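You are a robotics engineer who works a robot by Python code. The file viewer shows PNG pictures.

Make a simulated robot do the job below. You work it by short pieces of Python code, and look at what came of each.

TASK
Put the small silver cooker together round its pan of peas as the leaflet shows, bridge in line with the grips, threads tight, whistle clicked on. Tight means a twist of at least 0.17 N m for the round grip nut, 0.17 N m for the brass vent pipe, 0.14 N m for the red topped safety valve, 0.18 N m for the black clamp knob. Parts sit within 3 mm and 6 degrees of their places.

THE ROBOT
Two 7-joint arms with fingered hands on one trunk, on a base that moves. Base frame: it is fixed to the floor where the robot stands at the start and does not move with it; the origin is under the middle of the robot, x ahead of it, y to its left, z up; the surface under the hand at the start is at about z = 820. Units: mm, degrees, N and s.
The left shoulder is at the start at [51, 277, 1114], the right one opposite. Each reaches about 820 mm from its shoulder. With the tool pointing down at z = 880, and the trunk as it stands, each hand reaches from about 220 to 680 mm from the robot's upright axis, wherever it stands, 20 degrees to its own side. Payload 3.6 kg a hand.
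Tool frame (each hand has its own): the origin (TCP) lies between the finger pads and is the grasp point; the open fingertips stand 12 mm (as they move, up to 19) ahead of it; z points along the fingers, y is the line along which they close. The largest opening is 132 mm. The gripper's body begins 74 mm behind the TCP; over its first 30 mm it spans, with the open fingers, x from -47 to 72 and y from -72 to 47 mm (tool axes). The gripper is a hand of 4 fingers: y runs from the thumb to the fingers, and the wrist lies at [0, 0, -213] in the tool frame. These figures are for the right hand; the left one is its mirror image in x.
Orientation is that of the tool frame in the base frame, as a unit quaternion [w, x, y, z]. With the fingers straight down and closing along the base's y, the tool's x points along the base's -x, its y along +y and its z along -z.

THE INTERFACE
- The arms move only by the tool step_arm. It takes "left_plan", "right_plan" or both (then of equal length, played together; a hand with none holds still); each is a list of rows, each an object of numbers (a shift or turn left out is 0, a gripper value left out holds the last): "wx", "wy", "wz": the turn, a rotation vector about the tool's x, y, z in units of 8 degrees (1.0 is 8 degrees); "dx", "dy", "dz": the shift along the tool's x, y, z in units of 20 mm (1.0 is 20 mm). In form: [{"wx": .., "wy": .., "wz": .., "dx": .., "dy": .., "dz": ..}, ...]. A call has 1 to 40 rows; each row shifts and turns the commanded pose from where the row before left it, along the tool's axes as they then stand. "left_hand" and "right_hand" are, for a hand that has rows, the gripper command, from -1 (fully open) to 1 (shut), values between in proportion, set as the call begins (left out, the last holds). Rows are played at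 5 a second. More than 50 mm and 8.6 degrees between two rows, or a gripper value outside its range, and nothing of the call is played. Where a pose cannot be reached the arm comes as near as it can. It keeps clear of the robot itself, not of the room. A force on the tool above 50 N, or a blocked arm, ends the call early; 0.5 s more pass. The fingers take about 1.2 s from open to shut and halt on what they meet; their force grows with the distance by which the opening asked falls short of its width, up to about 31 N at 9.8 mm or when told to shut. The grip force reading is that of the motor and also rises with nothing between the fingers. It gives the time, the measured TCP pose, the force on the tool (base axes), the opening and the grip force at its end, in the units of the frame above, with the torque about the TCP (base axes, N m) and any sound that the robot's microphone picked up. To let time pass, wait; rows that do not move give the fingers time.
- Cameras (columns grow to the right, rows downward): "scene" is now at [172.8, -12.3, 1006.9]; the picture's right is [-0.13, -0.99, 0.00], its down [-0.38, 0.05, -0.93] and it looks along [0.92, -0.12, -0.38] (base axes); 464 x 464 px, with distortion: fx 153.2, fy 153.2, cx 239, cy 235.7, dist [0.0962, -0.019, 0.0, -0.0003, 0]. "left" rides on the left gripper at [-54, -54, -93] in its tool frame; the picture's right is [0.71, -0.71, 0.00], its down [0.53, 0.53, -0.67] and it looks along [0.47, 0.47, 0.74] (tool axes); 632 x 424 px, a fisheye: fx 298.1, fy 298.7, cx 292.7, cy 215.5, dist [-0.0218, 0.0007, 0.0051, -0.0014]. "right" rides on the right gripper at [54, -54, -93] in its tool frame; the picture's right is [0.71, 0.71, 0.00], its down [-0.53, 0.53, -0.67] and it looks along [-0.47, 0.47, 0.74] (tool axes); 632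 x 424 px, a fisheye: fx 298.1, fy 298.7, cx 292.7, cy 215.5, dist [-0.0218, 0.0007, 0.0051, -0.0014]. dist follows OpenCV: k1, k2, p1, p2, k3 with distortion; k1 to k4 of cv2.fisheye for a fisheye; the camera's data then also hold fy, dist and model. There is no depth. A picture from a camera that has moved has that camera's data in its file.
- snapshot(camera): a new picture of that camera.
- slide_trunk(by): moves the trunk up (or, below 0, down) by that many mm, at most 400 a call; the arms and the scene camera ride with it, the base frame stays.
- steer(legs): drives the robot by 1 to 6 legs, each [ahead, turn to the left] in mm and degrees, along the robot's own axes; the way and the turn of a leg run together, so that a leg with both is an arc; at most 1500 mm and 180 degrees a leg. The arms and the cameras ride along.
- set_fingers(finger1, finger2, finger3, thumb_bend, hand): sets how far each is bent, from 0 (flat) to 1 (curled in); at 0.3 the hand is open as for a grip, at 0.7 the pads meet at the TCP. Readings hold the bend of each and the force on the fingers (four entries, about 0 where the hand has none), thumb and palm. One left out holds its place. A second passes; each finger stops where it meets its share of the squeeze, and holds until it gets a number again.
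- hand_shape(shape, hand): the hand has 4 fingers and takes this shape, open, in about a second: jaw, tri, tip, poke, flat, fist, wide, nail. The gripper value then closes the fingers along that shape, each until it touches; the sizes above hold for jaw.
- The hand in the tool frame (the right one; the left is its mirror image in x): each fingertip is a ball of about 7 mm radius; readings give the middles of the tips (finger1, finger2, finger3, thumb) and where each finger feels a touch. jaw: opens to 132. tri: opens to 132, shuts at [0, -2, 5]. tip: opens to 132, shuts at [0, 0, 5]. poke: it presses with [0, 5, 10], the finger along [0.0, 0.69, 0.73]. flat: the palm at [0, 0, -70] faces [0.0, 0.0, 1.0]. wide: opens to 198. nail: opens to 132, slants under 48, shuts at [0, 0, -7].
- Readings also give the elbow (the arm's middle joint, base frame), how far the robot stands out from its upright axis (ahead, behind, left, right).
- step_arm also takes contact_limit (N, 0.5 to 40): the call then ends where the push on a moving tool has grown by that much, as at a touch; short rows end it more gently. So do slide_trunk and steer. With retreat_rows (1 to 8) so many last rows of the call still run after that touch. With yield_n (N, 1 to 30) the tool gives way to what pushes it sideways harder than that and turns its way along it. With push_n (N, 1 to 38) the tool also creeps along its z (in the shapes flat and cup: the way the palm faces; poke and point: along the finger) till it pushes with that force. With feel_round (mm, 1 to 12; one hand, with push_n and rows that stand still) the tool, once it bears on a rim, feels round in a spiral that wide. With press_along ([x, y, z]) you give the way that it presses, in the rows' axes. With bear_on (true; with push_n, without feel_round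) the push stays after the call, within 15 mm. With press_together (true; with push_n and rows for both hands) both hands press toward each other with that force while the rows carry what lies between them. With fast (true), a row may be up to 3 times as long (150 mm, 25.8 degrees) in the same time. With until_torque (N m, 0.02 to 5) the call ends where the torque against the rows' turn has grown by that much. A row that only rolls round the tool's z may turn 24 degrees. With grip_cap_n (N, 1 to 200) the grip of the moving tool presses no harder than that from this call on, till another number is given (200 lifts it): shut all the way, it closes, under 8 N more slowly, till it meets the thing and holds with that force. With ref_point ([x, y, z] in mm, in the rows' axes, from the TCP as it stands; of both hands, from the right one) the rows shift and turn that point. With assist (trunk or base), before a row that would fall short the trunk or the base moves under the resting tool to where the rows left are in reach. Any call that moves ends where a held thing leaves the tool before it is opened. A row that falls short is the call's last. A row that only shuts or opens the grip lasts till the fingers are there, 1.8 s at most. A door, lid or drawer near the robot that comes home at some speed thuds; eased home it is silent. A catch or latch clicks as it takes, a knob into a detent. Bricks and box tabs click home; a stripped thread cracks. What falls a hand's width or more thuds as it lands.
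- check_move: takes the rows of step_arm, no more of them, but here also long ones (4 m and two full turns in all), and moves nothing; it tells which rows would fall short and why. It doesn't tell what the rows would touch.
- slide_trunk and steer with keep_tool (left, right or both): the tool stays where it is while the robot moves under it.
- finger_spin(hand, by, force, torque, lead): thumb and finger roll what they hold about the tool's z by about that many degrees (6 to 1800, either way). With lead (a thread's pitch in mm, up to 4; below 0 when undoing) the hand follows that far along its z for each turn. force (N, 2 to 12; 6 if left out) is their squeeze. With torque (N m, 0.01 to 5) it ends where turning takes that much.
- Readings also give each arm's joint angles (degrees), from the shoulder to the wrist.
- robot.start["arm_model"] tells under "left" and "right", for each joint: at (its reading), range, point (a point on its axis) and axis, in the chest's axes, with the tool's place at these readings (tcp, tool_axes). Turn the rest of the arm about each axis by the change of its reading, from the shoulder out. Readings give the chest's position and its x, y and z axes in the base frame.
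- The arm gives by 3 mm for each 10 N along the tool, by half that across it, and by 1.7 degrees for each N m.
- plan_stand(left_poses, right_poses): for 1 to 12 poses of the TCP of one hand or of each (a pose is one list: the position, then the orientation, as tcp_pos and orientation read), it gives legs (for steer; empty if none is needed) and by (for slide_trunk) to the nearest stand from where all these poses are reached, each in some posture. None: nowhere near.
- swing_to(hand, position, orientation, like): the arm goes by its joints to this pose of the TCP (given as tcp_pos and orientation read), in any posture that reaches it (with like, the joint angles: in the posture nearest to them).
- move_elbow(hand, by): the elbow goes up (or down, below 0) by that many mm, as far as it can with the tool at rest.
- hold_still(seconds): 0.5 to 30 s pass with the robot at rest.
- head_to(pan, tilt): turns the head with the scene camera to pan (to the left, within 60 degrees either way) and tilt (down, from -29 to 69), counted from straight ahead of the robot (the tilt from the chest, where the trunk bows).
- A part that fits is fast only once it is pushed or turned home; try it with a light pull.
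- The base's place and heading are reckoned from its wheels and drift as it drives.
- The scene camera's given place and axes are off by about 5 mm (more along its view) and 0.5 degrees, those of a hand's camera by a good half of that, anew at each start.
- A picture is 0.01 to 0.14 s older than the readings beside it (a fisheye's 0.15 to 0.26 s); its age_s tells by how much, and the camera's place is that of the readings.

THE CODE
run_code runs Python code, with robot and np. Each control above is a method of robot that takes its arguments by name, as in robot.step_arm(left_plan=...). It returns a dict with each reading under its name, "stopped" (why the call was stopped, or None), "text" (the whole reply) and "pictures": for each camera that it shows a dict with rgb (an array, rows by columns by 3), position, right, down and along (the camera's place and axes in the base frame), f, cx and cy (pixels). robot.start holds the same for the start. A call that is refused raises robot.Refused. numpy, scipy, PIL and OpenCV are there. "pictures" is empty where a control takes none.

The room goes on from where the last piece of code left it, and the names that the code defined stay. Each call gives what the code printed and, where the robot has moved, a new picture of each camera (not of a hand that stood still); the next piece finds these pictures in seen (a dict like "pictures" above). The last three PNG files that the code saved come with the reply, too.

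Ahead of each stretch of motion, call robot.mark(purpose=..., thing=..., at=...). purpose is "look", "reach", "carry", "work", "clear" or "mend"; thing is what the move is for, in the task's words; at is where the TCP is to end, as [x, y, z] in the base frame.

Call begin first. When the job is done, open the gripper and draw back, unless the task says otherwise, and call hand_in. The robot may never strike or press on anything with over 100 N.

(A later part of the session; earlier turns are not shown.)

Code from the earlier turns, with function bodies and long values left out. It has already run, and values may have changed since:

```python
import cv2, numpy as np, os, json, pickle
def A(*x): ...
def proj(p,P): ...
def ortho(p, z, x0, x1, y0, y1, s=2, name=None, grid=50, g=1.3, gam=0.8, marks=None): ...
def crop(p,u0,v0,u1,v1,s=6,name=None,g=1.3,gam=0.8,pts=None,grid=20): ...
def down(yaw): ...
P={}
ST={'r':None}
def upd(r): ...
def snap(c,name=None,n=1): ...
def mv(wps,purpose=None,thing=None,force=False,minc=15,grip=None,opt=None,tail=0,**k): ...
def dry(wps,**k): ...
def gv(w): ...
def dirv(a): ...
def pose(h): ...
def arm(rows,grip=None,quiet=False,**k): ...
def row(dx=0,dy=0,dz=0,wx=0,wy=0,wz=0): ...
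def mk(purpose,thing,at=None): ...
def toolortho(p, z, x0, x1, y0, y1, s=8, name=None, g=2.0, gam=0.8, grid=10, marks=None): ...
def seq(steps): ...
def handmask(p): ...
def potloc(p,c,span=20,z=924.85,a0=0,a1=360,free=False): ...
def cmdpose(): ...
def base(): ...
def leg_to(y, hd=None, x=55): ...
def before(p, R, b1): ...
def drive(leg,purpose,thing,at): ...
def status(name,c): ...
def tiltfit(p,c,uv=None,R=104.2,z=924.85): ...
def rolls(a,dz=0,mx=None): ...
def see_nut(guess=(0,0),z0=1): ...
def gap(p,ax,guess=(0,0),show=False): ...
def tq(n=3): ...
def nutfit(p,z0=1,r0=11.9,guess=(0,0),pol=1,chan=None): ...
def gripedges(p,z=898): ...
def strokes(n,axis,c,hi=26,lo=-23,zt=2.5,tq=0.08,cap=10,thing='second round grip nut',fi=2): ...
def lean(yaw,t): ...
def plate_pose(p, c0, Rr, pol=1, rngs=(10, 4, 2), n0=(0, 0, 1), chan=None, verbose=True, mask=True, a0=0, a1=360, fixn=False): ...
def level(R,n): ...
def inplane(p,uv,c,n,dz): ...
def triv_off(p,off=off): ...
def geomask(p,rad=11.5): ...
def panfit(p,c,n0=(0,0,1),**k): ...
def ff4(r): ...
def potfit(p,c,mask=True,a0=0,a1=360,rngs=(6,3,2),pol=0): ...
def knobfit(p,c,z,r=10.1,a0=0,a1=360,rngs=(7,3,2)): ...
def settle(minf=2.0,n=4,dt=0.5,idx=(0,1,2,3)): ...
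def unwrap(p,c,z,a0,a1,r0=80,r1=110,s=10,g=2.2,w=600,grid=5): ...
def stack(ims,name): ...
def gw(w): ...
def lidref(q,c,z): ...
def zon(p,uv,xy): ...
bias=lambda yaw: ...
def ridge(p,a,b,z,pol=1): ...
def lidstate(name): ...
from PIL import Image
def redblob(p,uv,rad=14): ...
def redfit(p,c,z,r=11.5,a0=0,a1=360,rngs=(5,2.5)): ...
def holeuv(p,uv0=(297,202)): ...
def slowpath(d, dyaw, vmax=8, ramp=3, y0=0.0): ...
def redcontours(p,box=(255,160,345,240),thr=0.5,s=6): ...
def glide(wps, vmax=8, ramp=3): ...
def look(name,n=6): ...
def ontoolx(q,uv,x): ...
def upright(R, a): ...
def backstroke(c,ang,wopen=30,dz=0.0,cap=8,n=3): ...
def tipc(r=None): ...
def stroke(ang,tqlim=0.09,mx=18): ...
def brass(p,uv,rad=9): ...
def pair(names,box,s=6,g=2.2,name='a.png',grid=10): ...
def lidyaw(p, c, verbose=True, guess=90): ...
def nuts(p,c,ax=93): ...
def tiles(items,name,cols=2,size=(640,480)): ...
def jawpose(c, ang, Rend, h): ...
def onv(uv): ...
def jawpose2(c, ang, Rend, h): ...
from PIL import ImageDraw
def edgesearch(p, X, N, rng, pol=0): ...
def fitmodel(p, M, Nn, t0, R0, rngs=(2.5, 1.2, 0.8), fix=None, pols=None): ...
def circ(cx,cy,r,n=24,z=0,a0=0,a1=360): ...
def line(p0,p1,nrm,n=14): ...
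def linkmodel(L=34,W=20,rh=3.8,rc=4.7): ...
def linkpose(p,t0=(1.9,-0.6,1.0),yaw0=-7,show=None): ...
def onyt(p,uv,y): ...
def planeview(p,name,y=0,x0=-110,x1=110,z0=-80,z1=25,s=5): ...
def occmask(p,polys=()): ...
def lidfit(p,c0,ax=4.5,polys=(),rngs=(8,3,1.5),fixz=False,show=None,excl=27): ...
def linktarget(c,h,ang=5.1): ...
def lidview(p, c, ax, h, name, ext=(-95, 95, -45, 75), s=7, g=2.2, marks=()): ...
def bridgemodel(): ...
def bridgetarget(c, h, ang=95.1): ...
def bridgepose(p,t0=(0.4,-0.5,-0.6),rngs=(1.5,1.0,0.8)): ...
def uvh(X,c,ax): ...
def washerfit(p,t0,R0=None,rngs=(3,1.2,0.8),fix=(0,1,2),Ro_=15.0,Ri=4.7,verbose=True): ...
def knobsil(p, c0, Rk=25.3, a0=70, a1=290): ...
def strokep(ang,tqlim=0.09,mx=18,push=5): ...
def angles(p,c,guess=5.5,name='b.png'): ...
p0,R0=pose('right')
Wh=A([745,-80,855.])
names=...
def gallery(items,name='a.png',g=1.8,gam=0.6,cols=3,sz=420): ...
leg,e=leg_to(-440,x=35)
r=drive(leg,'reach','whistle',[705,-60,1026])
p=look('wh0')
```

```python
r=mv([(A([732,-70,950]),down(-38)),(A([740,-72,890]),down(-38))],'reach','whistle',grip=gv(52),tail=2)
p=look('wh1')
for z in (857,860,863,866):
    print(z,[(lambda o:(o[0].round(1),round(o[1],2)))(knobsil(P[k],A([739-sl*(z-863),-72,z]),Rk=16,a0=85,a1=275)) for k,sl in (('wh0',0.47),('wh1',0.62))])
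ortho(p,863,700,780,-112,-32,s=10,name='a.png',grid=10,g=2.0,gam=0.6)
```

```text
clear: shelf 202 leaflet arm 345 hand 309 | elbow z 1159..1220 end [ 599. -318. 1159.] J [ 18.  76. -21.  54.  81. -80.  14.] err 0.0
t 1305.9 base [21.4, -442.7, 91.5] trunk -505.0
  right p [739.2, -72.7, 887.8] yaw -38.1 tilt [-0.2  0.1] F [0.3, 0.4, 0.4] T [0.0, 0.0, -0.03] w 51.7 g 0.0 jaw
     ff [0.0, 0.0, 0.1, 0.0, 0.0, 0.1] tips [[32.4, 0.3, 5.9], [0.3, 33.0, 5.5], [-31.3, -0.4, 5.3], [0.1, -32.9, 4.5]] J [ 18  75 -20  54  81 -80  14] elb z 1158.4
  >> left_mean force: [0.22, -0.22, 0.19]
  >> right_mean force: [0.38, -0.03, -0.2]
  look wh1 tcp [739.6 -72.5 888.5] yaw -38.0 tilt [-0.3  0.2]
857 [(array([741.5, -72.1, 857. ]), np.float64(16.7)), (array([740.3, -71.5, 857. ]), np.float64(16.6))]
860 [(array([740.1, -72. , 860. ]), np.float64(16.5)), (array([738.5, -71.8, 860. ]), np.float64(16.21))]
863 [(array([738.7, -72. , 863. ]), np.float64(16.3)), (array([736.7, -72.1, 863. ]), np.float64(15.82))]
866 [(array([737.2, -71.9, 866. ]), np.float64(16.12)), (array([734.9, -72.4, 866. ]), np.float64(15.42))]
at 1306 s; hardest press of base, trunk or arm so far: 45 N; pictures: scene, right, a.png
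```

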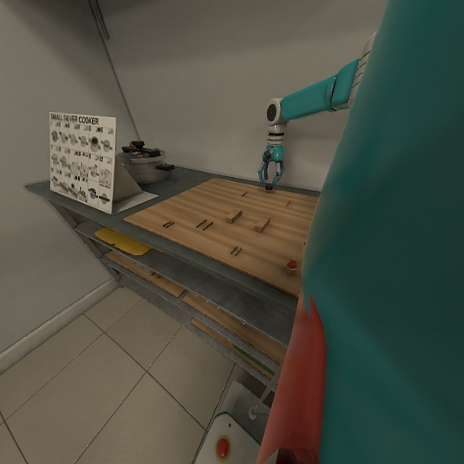

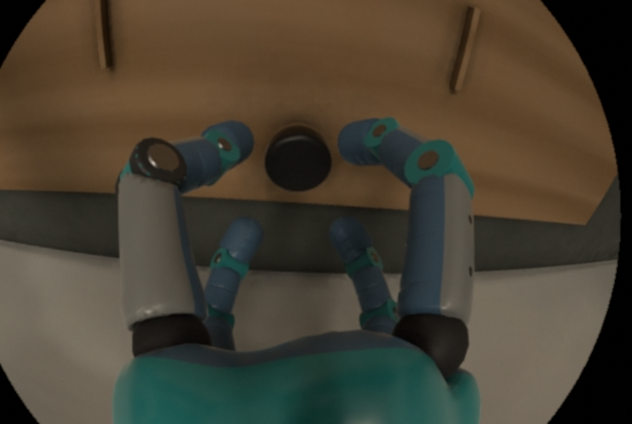

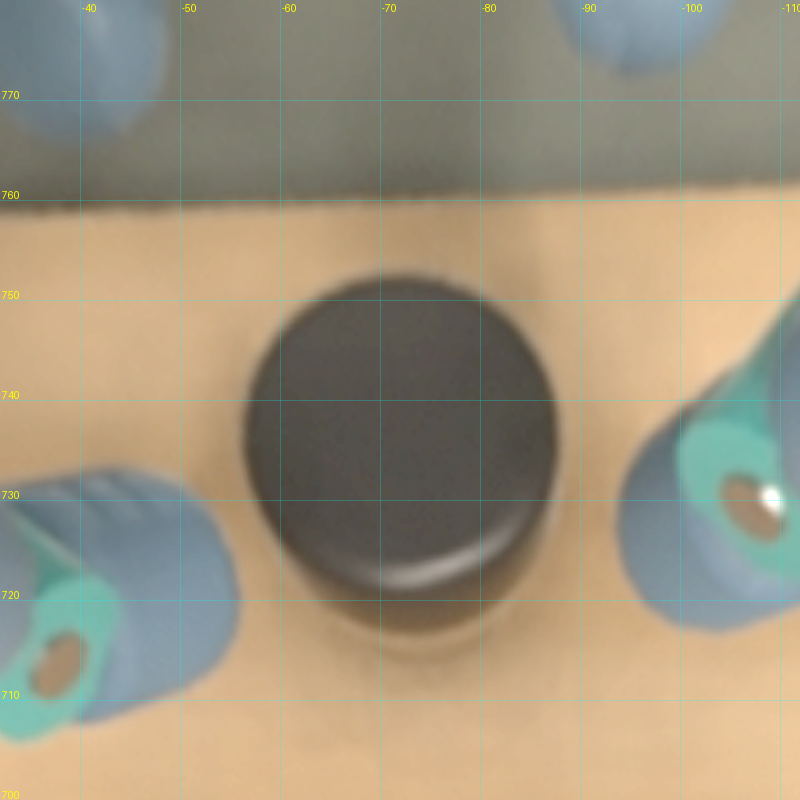

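```python
mk('reach','whistle',[741.5,-71.3,858])
r=arm(glide([(A([741.5,-71.3,872]),down(-38)),(A([741.5,-71.3,858.3]),down(-38))],vmax=8,ramp=2)+[row()]*2,quiet=True,grip=gv(48))
p=look('wh2')
for z in (854,856,858,860):
    print(z,[(lambda o:(o[0].round(1),round(o[1],2)))(knobsil(P[k],A([740.3-sl*(z-857),-71.5,z]),Rk=16.5,a0=85,a1=275)) for k,sl in (('wh1',0.62),('wh2',0.8))])
toolortho(p,1.0,-30,30,-30,30,s=13,name='a.png',g=2.0,gam=0.6,grid=5)
```

```text
look wh2 tcp [740.7 -71.5 858.8] yaw -38.0 tilt [ 0.4 -0.1]
854 [(array([742.1, -71.2, 854. ]), np.float64(17.01)), (array([743.5, -71.1, 854. ]), np.float64(17.25))]
856 [(array([740.9, -71.4, 856. ]), np.float64(16.74)), (array([741.9, -71.3, 856. ]), np.float64(16.91))]
858 [(array([739.7, -71.6, 858. ]), np.float64(16.49)), (array([740.3, -71.5, 858. ]), np.float64(16.55))]
860 [(array([738.5, -71.8, 860. ]), np.float64(16.23)), (array([738.6, -71.8, 860. ]), np.float64(16.21))]
at 1308 s; hardest press of base, trunk or arm so far: 45 N; pictures: scene, right, a.png
```

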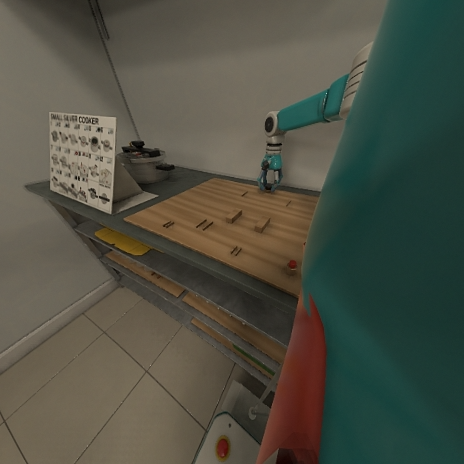

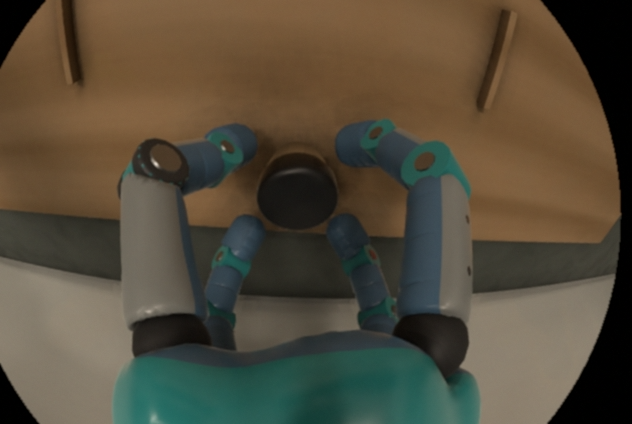

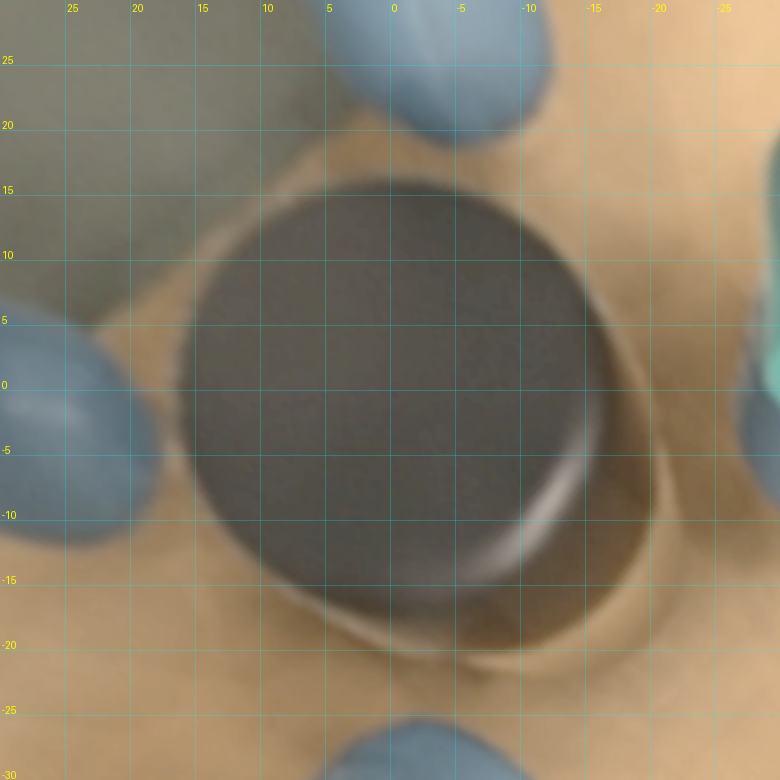

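```python
r=arm([row()]*3,grip=1,grip_cap_n=14,quiet=True)
r=settle(3,n=4)
p=look('wh3'); wc,wr=knobsil(p,A([739.4,-71.6,859.]),Rk=16.4,a0=85,a1=275); print(wr,'in tool',(p['tR'].T@(wc-p['tp'])).round(2),'bottom z_tool',p['tp'][2]-829,tipc())
mk('carry','whistle',[741,-71,880])
r=arm(seq([(0,0,2),(0,0,4),(0,0,6),(0,0,8)]),contact_limit=6)
p=look('wh4'); wc,wr=knobsil(p,p['tp']+p['tR']@A([0.9,-0.9,-0.3]),Rk=16.4,a0=85,a1=275); print(wr,'in tool',(p['tR'].T@(wc-p['tp'])).round(2))
toolortho(p,1.0,-30,30,-30,30,s=13,name='a.png',g=2.0,gam=0.6,grid=5)
```

```text
t 1309.8 ff [10.5 13.  11.9 13.4] w 29.8 g 14.1 F [0.34, -0.17, 0.04] tips [[20.2, 0.1, 4.2], [0.1, 19.6, 4.8], [-21.1, 0.2, 5.9], [-0.1, -21.3, 5.0]]
  look wh3 tcp [740.7 -71.2 858.9] yaw -38.1 tilt [ 0.3 -0.1]
16.516484337165807 in tool [-0.75 -1.43 -0.12] bottom z_tool 29.876474924856666 [-0.45 -0.85  5.  ]
t 1311.3 base [21.4, -442.7, 91.5] trunk -505.0
  right p [740.1, -71.2, 880.6] yaw -38.2 tilt [ 0.3 -0.1] F [-0.3, 0.1, -1.2] T [0.02, -0.01, 0.0] w 29.8 g 14.1 jaw
     ff [10.8, 12.5, 12.8, 0.0, 13.4, 0.0] tips [[20.2, 0.1, 4.2], [0.0, 20.3, 5.3], [-21.1, 0.2, 5.9], [-0.1, -21.3, 5.0]] J [ 19  74 -20  52  80 -80  13] elb z 1149.4
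  >> right_touch: [[16.3, -1.3, 4.6], [-0.8, 15.8, 3.8], [-17.0, -0.3, 4.0], [-1.6, -17.1, 5.3]]
  look wh4 tcp [741.  -70.4 880.5] yaw -38.2 tilt [ 0.4 -0.1]
16.55775339686107 in tool [-0.44 -1.61 -0.29]
at 1311 s; hardest press of base, trunk or arm so far: 45 N; pictures: scene, right, a.png
```

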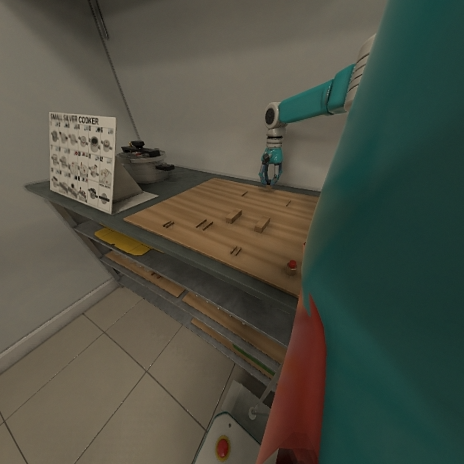

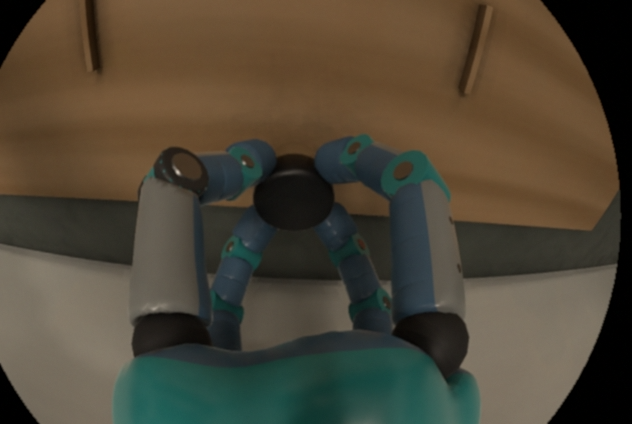

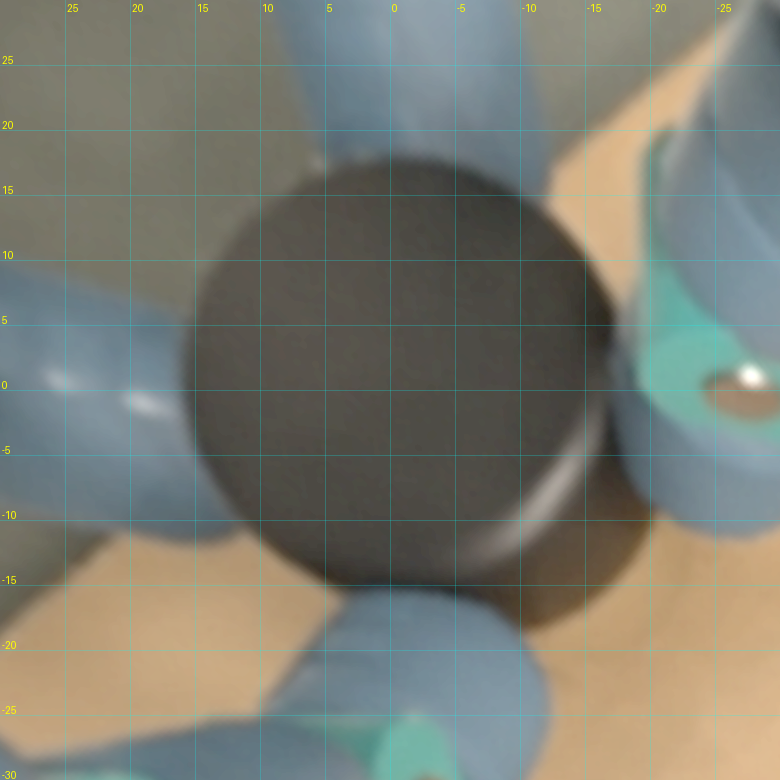

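```python
mk('carry','whistle',[605,-50,1035])
r=arm(glide([(A([722,-68,935]),down(-38)),(A([660,-56,1010]),down(-38)),(A([603,-50,1035]),down(-38))],vmax=20,ramp=3))
leg,e=leg_to(200,x=20); print(leg,e,r['right_elbow'])
print(dry([(A([603,-20,1035]),down(-38))]))
```

```text
t 1314.6 base [21.4, -442.7, 91.5] trunk -505.0
  right p [604.1, -49.7, 1033.2] yaw -37.6 tilt [-0.4  0. ] F [0.0, -0.6, -0.6] T [0.01, -0.02, -0.03] w 29.4 g 14.2 jaw
     ff [10.4, 13.3, 12.8, 0.0, 13.7, 0.1] tips [[19.9, 0.5, 4.7], [0.1, 19.4, 5.2], [-21.1, 0.2, 5.9], [-0.1, -21.3, 5.0]] J [ 18  89 -13  90  90 -94  45] elb z 1231.6
  >> right_touch: [[16.9, -0.3, 5.3], [0.1, 16.6, 5.8], [-17.0, -1.1, 5.0], [-1.0, -17.6, 4.7]]
[642.7, -2.700000000000003] [ 19.72 200.    88.8 ] [614.0, -340.1, 1231.6]
clear: shelf 180 leaflet arm 277 hand 238 | elbow z 1213..1213 end [ 604. -307. 1214.] J [ 28.  83. -18.  84.  85. -97.  44.] err 0.0
every row is in reach
None
at 1315 s; hardest press of base, trunk or arm so far: 45 N; pictures: scene, right
```

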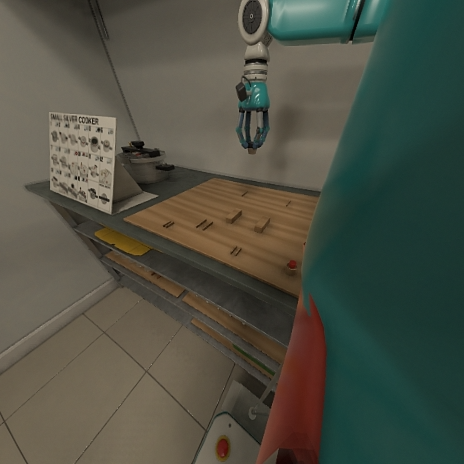

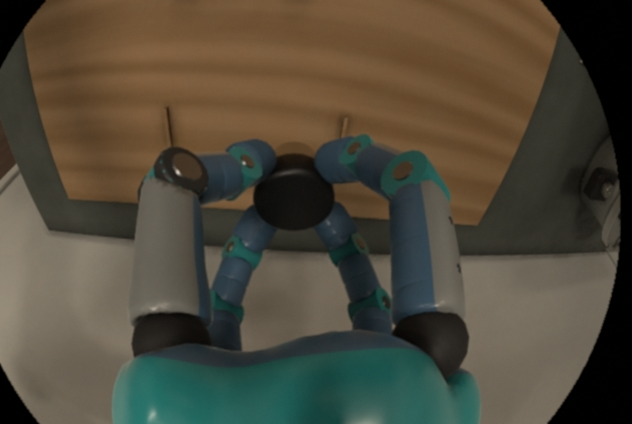

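```python
r=ST['r']; print({k:v for k,v in r.items() if 'chest' in k or 'stands' in k})
am=robot.start['arm_model']['right']; print(am if len(str(am))<1500 else str(am)[:1500])
s=snap('scene','s22',8); uv=proj(s,pose('right')[0]); crop(s,int(uv[0])-18,int(uv[1])-18,int(uv[0])+18,int(uv[1])+18,s=22,name='a.png',g=1.5,grid=1000)
p=look('wh5'); toolortho(p,29.9,-30,30,-30,30,s=13,name='b.png',g=1.8,gam=0.7,grid=5)
```

```text
{'stands out': [424.0, 260.0, 621.0, 656.0], 'chest position': [24.5, -436.2, 1229.1], 'chest axes': [[-0.0223, 0.9997, -0.0099], [-0.9998, -0.0223, 0.0], [-0.0002, 0.0099, 1.0]]}
{'at': [113.12, 46.35, -57.02, 87.36, 117.1, -115.22, -14.09], 'range': [[-66.0, 170.0], [-23.0, 147.0], [-147.0, 147.0], [2.0, 144.0], [-164.0, 164.0], [-115.0, 115.0], [-172.0, 172.0]], 'point': [[18.9, -214.6, 1.5], [37.4, -274.4, 28.2], [112.5, -308.5, 72.4], [292.5, -361.9, 187.7], [334.0, -292.8, 241.1], [372.9, -121.0, 326.6], [375.7, -121.0, 271.7]], 'axis': [[-0.0003, -0.9553, 0.2955], [0.3935, -0.2718, -0.8783], [0.8027, -0.3642, 0.4723], [-0.574, -0.2569, 0.7775], [0.1987, 0.8775, 0.4366], [0.9687, -0.2435, 0.0487], [0.0502, 0.0, -0.9987]], 'slides': [False, False, False, False, False, False, False], 'tcp': [383.6, -121.0, 114.0], 'tool_axes': [[-0.9987, 0.0001, -0.0502], [0.0001, 1.0, 0.0], [0.0502, 0.0, -0.9987]]}
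  look wh5 tcp [ 603.7  -49.7 1033.7] yaw -37.6 tilt [-0.3 -0. ]
at 1315 s; hardest press of base, trunk or arm so far: 45 N; pictures: a.png, b.png
```

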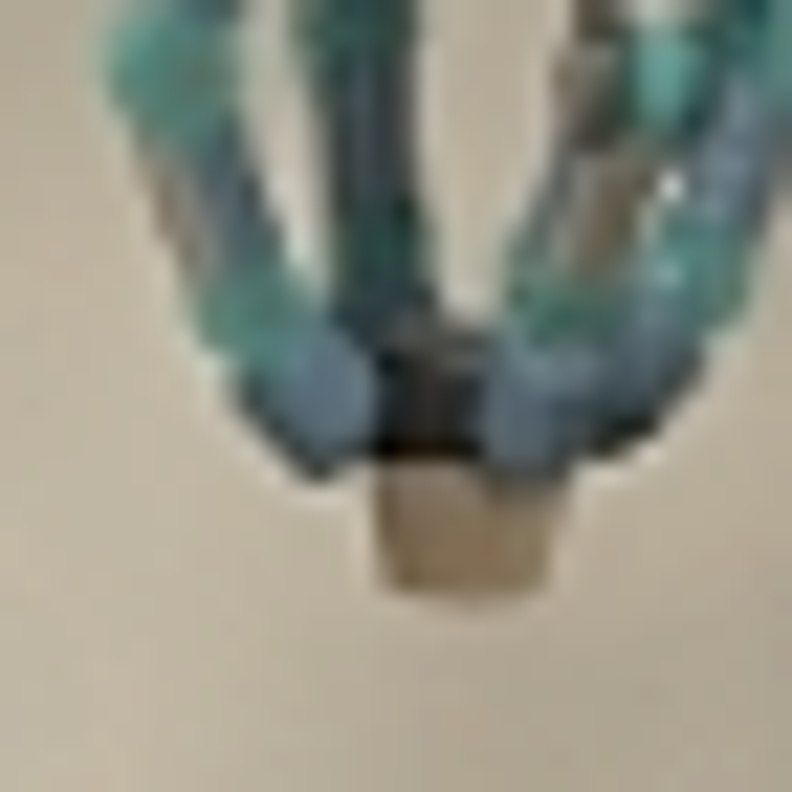

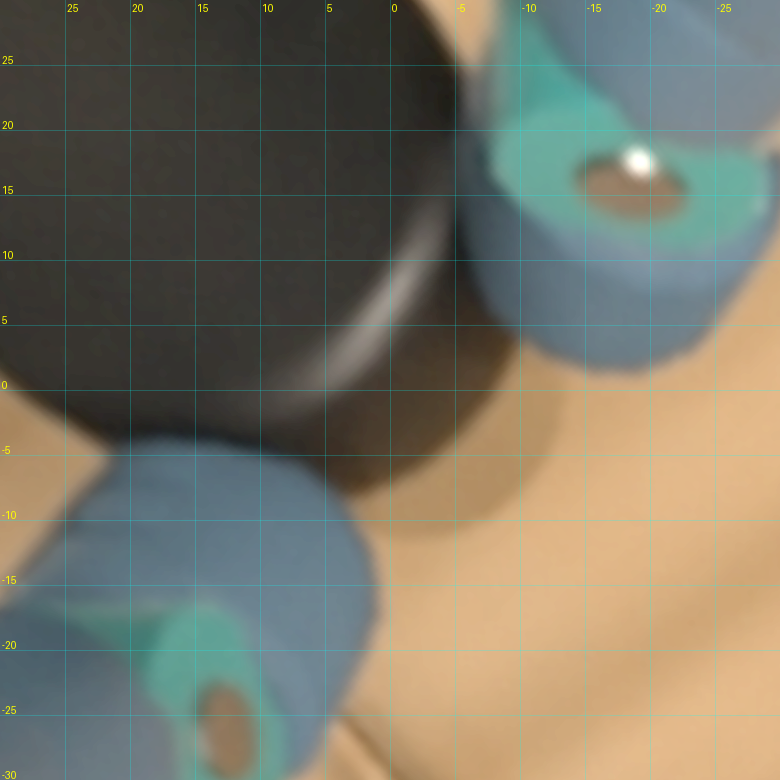

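```python
r=drive([640,-2.0],'carry','whistle',[605,575,1034])
upd(robot.hold_still(seconds=0.5)); p=look('wh6')
ortho(p,958.5,480,740,430,710,s=4,name='a.png',grid=20,g=2.2)
```

```text
t 1318.7 base [12.2, 174.5, 88.9] trunk -506.0
  right p [608.5, 542.0, 1033.2] yaw -39.9 tilt [-0.4  0. ] F [-0.1, -1.1, 0.0] T [-0.01, -0.02, 0.03] w 29.4 g 14.6 jaw
     ff [9.9, 12.5, 13.3, 0.1, 14.3, 0.0] tips [[19.9, 0.5, 4.7], [-0.2, 19.8, 5.7], [-21.1, 0.2, 5.9], [-0.1, -21.3, 5.0]] J [ 18  89 -13  90  90 -94  45] elb z 1231.6
  >> right_touch: [[16.8, -0.7, 5.0], [-0.8, 16.2, 5.6], [-17.1, -2.0, 4.1], [-1.1, -17.2, 4.8]]
  look wh6 tcp [ 608.3  541.7 1033.6] yaw -39.9 tilt [-0.3  0. ]
at 1319 s; hardest press of base, trunk or arm so far: 45 N; pictures: scene, right, left, a.png
```

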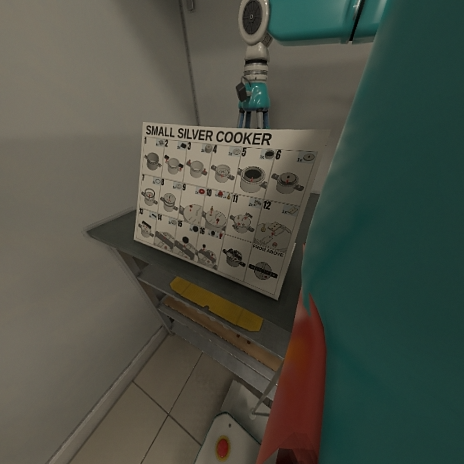

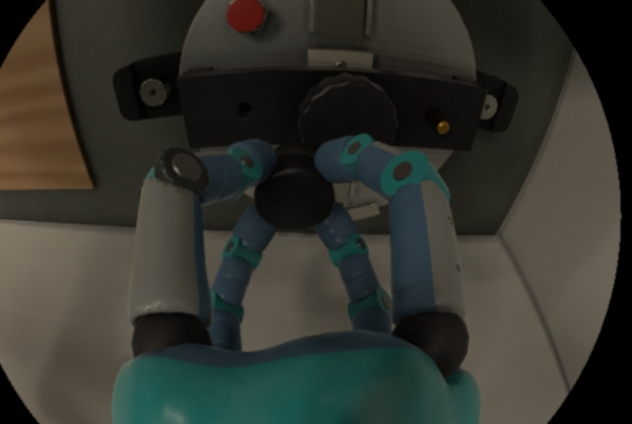

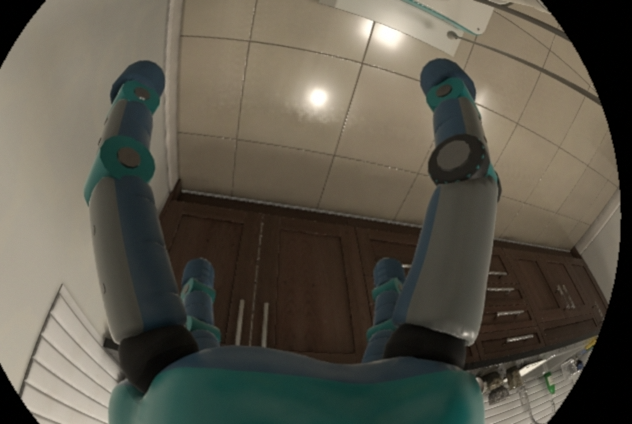

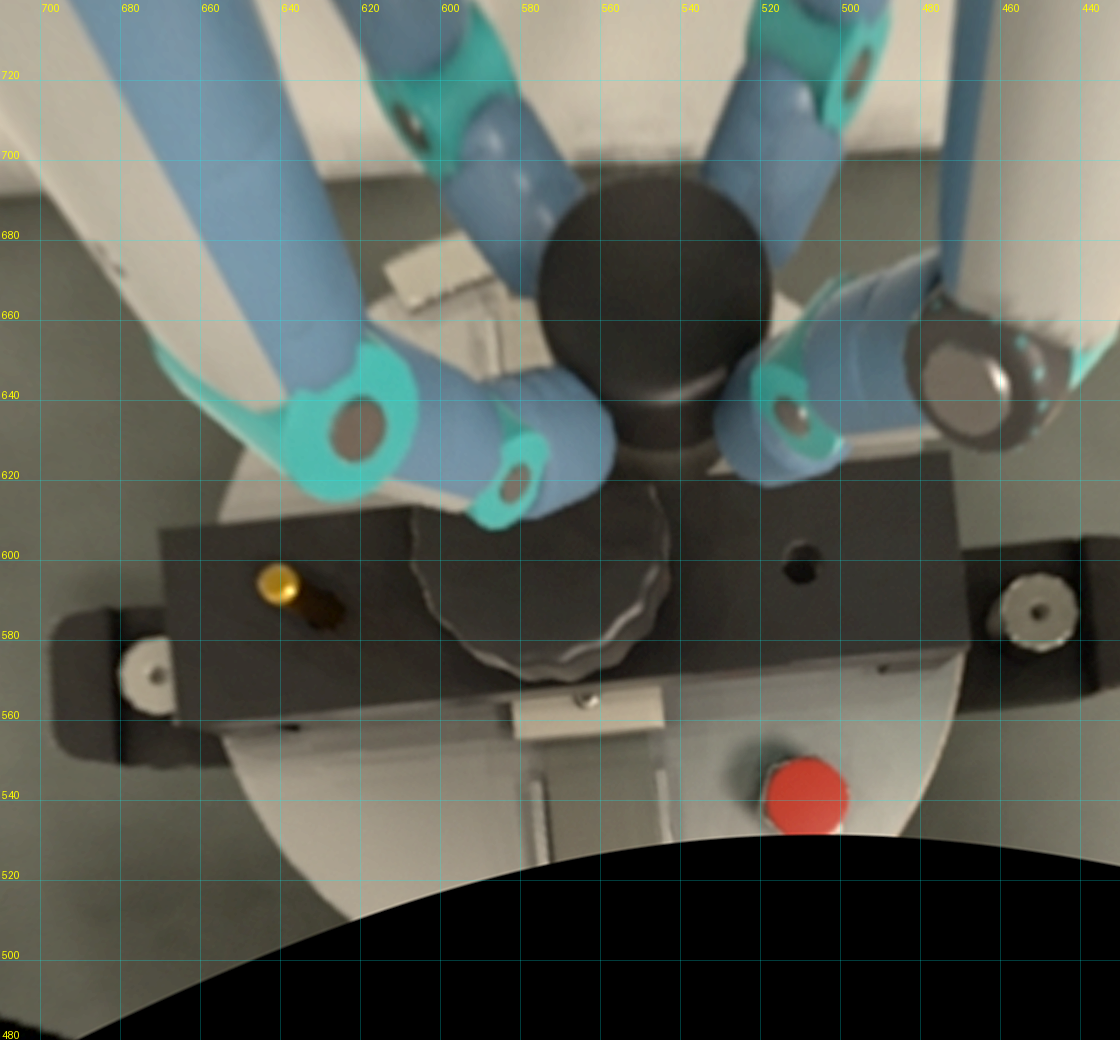

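```python
HPOLY=[[(250,145),(340,145),(340,232),(250,232)],[(125,145),(212,145),(218,345),(120,350)],[(385,148),(468,148),(470,345),(390,345)],[(100,345),(490,345),(490,423),(100,423)]]
c=lidfit(p,A([594,569.5,934.5]),ax=5.8,polys=HPOLY+[[(178,68),(483,78),(476,152),(186,150)]],rngs=(4,2,1.2),show='a.png')
lidview(p,c,5.8,41,'b.png',ext=(-15,15,45,75),s=25,g=2.2,marks=[(0,60,4.2)])
vt=c+60*dirv(95.8); print(vt)
print(dry([(A([vt[0],vt[1],1030]),down(-39.2)),(A([vt[0],vt[1],988]),down(-39.2))]))
```

```text
lid [592.19 568.06 935.26] n 27 med 0.10 | in tool [28.78 10.29 98.4 ]
[586.13 627.75 935.26]
clear: shelf 182 leaflet arm 37 hand -24 | elbow z 1175..1219 end [ 573.  340. 1176.] J [ 38.  71. -27.  74.  76. -96.  42.] err 0.0
every row is in reach
None
at 1319 s; hardest press of base, trunk or arm so far: 45 N; pictures: scene, a.png, b.png
```

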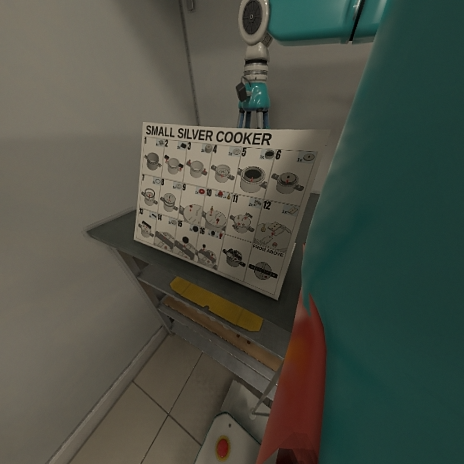

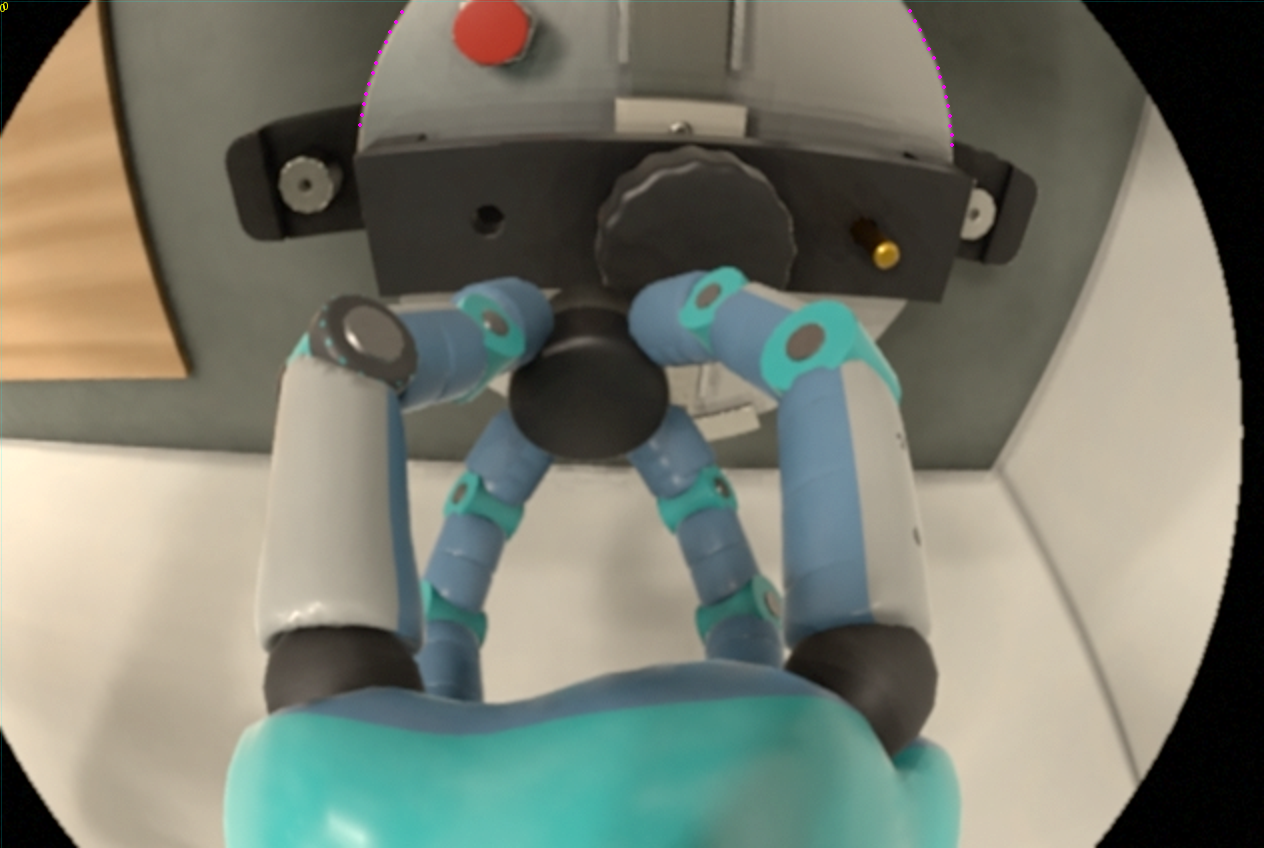

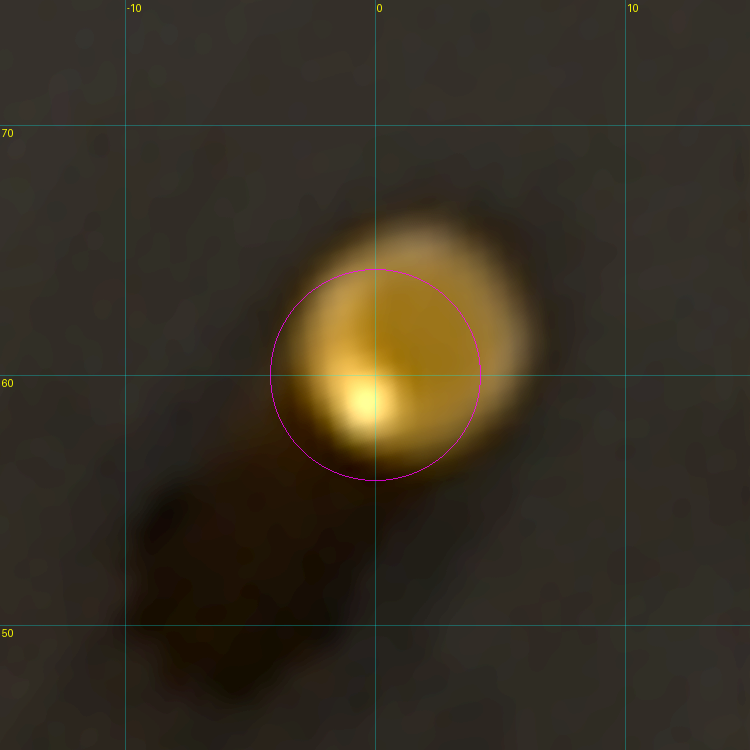

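```python
vt=A([587.0,628.3,935.0+42]); wb=A([-0.55,-1.45,29.9]); Rj=down(-39.2)
pj=vt+A([0,0,3])-Rj@wb
mk('carry','whistle',pj)
r=arm(glide([(pj+A([10,-12,22]),Rj),(pj+A([9,1,13]),Rj)],vmax=12,ramp=2)+[row()]*2,quiet=True)
p=look('wh7')
c=lidfit(p,c+A([1,0.5,0]),ax=5.8,polys=HPOLY,rngs=(4,2,1.2),show='a.png')
lidview(p,c,5.8,42,'b.png',ext=(-15,25,40,80),s=20,g=2.4,marks=[(0,60,4.2)])
```

```text
look wh7 tcp [ 595.9  632.2 1021.1] yaw -39.3 tilt [0.  0.1]
  lid [592.55 569.72 935.2 ] n 52 med 0.09 | in tool [-37.06 -50.65  85.76]
at 1322 s; hardest press of base, trunk or arm so far: 45 N; pictures: scene, right, a.png, b.png
```

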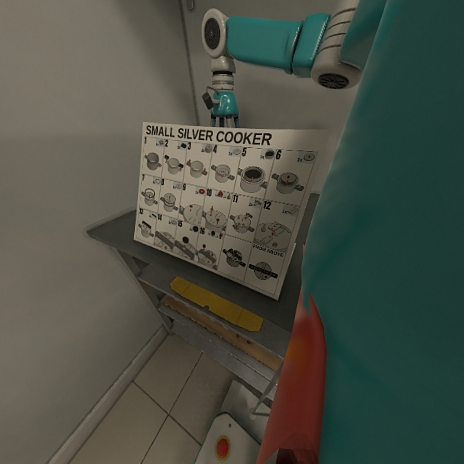

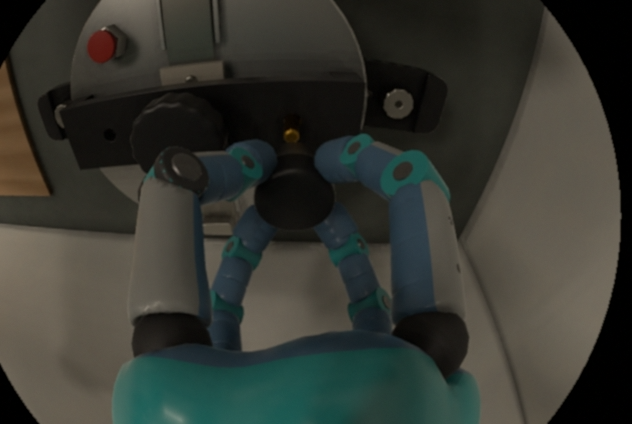

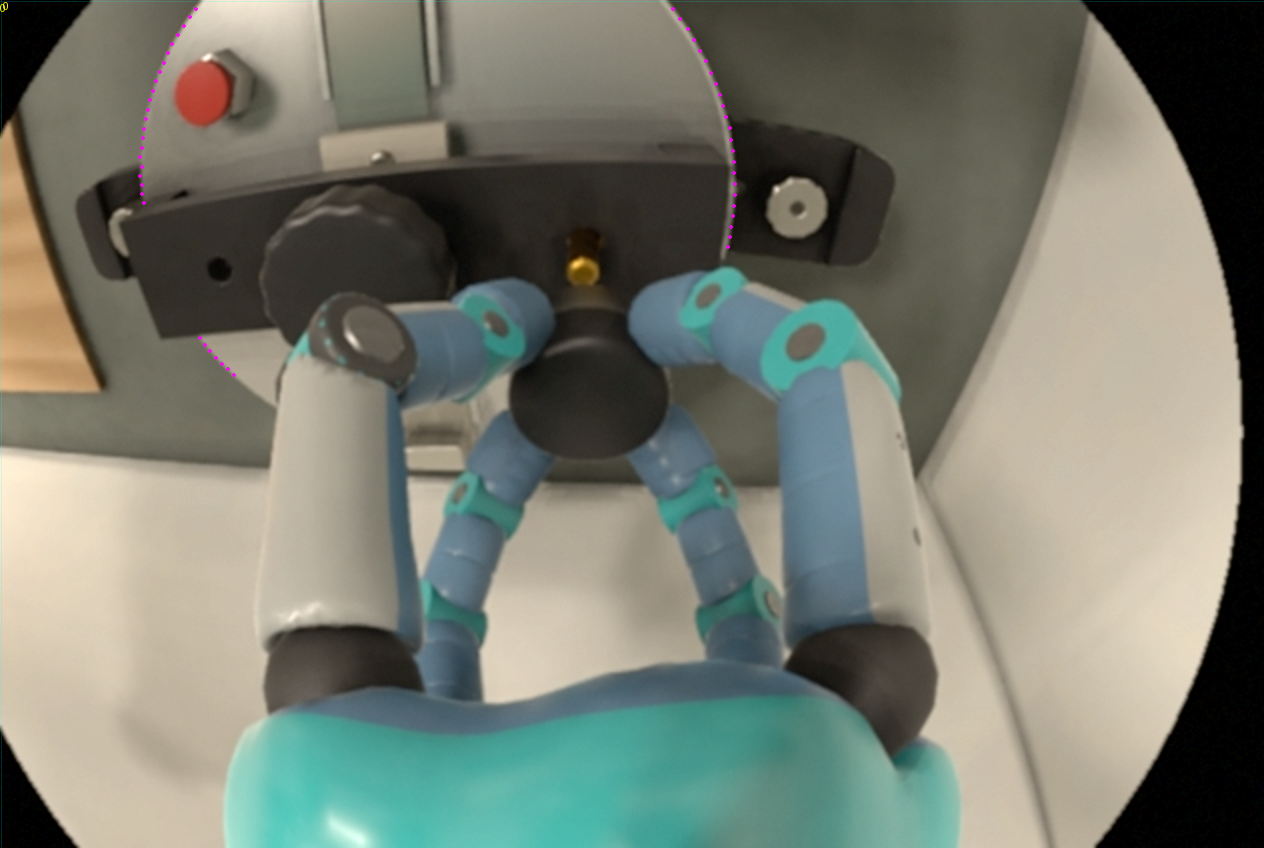

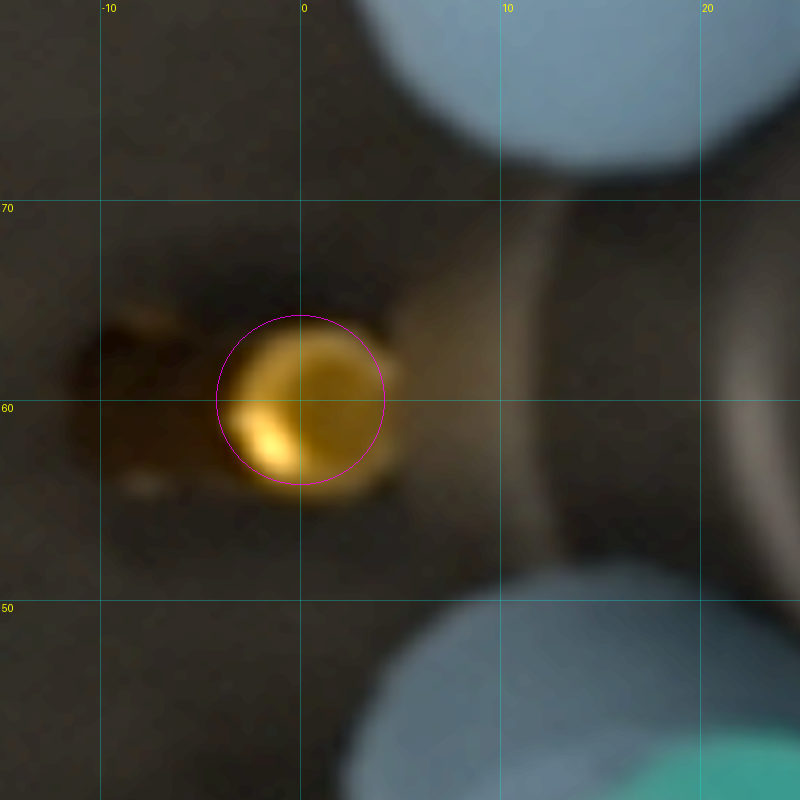

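```python
def ventpt(c): return c+59.6*dirv(95.7)+0.1*dirv(5.8)
d=ventpt(c)+A([0,0,47.5])-(p['tp']+p['tR']@wb); print(d)
r=arm(seq([tuple(d*w) for w in (A([.25,.25,.15]),A([.45,.45,.3]),A([.3,.3,.35]),A([0,0,.2]))])+[row()]*2,quiet=True,contact_limit=3)
p=look('wh8')
c=lidfit(p,c,ax=5.8,polys=HPOLY,rngs=(3,1.5,1.2))
e=ventpt(c)-(p['tp']+p['tR']@wb); print('err',e.round(2))
lidview(p,c,5.8,24,'b.png',ext=(-30,25,35,85),s=16,g=2.8,marks=[(0,60,5.1)])
```

```text
[-8.68 -1.75 -8.5 ]
  look wh8 tcp [ 588.3  630.  1012.9] yaw -39.3 tilt [0.  0.1]
  lid [592.68 569.82 934.58] n 56 med 0.10 | in tool [-41.58 -43.97  78.26]
err [ -0.98   0.51 -48.46]
at 1324 s; hardest press of base, trunk or arm so far: 45 N; pictures: scene, right, b.png
```

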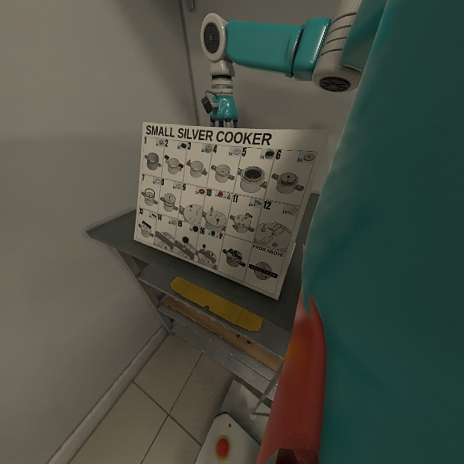

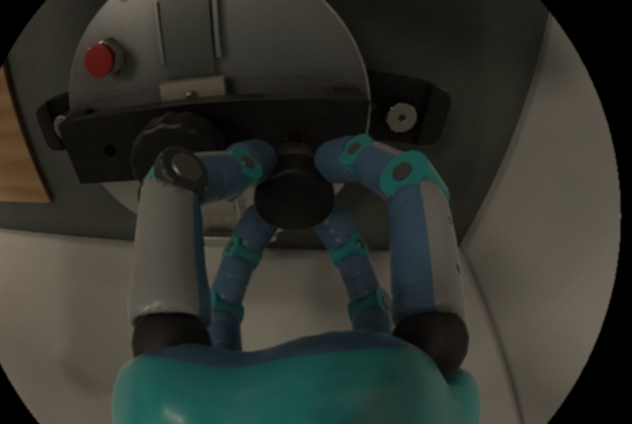

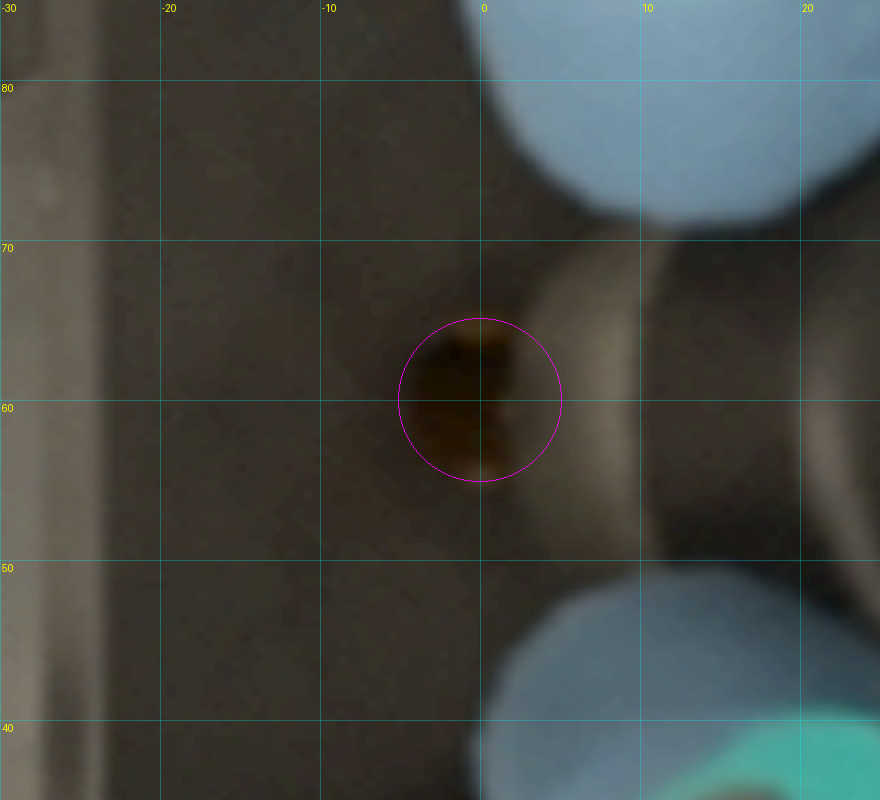

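```python
mk('carry','whistle',[587.3,630.4,992])
r=arm(seq([(-0.9,0.4,-0.8),(0,0,-0.6)]+[(0,0,-1.0)]*22),contact_limit=3)
r=upd(robot.hold_still(seconds=0.5)); print(r['right_mean force'],r['right_torque'])
p=look('wh9')
c=lidfit(p,c,ax=5.8,polys=HPOLY,rngs=(3,1.5,1.2))
e=ventpt(c)-(p['tp']+p['tR']@wb); print('err',e.round(2))
```

```text
t 1326.7 base [12.2, 174.5, 88.9] trunk -506.0
  right p [587.4, 629.8, 1005.6] yaw -39.3 tilt [0.  0.1] F [1.5, 0.4, -0.1] T [0.04, -0.06, -0.01] w 29.3 g 14.2 jaw
     ff [10.2, 12.6, 13.9, 0.0, 13.8, 0.0] tips [[19.9, 0.5, 4.7], [-0.2, 19.8, 5.7], [-21.1, 0.2, 5.9], [-0.1, -21.3, 5.0]] J [ 40  72 -26  74  76 -99  42] elb z 1183.7
  >> right_touch: [[15.4, -1.7, 4.9], [-1.1, 15.9, 6.4], [-17.4, 0.0, 4.7], [-1.7, -16.5, 4.5]]
  >> stopped in row 12 (right hand): the force on the tool changed by as much as was asked; the commanded pose now lies on the row's line, as far along as the tool got
[1.31, 0.3, -0.35] [0.01, -0.01, -0.01]
  look wh9 tcp [ 588.2  629.5 1005.3] yaw -39.3 tilt [0.1 0.1]
  lid [593.01 569.05 935.48] n 57 med 0.10 | in tool [-42.11 -43.9   69.68]
err [ -0.52   0.23 -39.9 ]
at 1327 s; hardest press of base, trunk or arm so far: 45 N; pictures: scene, right
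```

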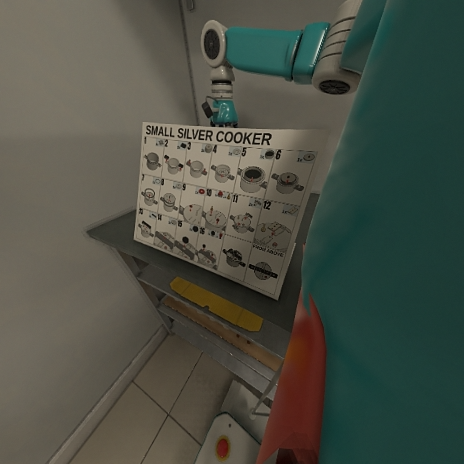

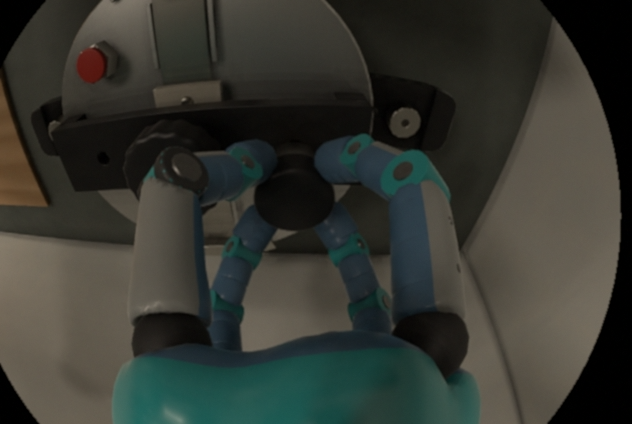

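```python
r=arm(seq([(0.3,0.1,-0.8)]+[(0,0,-1.0)]*15),contact_limit=4)
r=upd(robot.hold_still(seconds=0.5)); print(r['right_mean force'],r['right_torque'])
p=look('wh10')
c=lidfit(p,c,ax=5.8,polys=HPOLY,rngs=(3,1.5,1.2))
e=ventpt(c)-(p['tp']+p['tR']@wb); print('err',e.round(2))
```

```text
t 1330.9 base [12.2, 174.5, 88.9] trunk -506.0
  right p [586.9, 630.3, 991.5] yaw -39.3 tilt [0.1 0.1] F [4.3, -1.2, 1.8] T [-0.05, -0.06, -0.01] w 29.3 g 14.3 jaw
     ff [8.8, 12.5, 14.5, 0.0, 14.3, 0.1] tips [[19.9, 0.5, 4.7], [-0.2, 19.8, 5.7], [-21.1, 0.2, 5.9], [-0.1, -21.3, 5.0]] J [ 39  71 -26  74  75 -97  42] elb z 1178.2
  >> right_touch: [[15.6, -1.6, 5.4], [-0.3, 16.4, 5.8], [-17.5, 0.3, 4.8], [-0.9, -16.9, 5.3]]
[2.43, -0.81, 2.12] [-0.02, -0.08, -0.02]
  look wh10 tcp [587.6 630.2 991.6] yaw -39.4 tilt [0.2 0.1]
  lid [592.75 569.18 934.84] n 67 med 0.12 | in tool [-42.62 -44.08  56.67]
err [ -0.24  -0.28 -26.88]
at 1331 s; hardest press of base, trunk or arm so far: 45 N; pictures: scene, right
```

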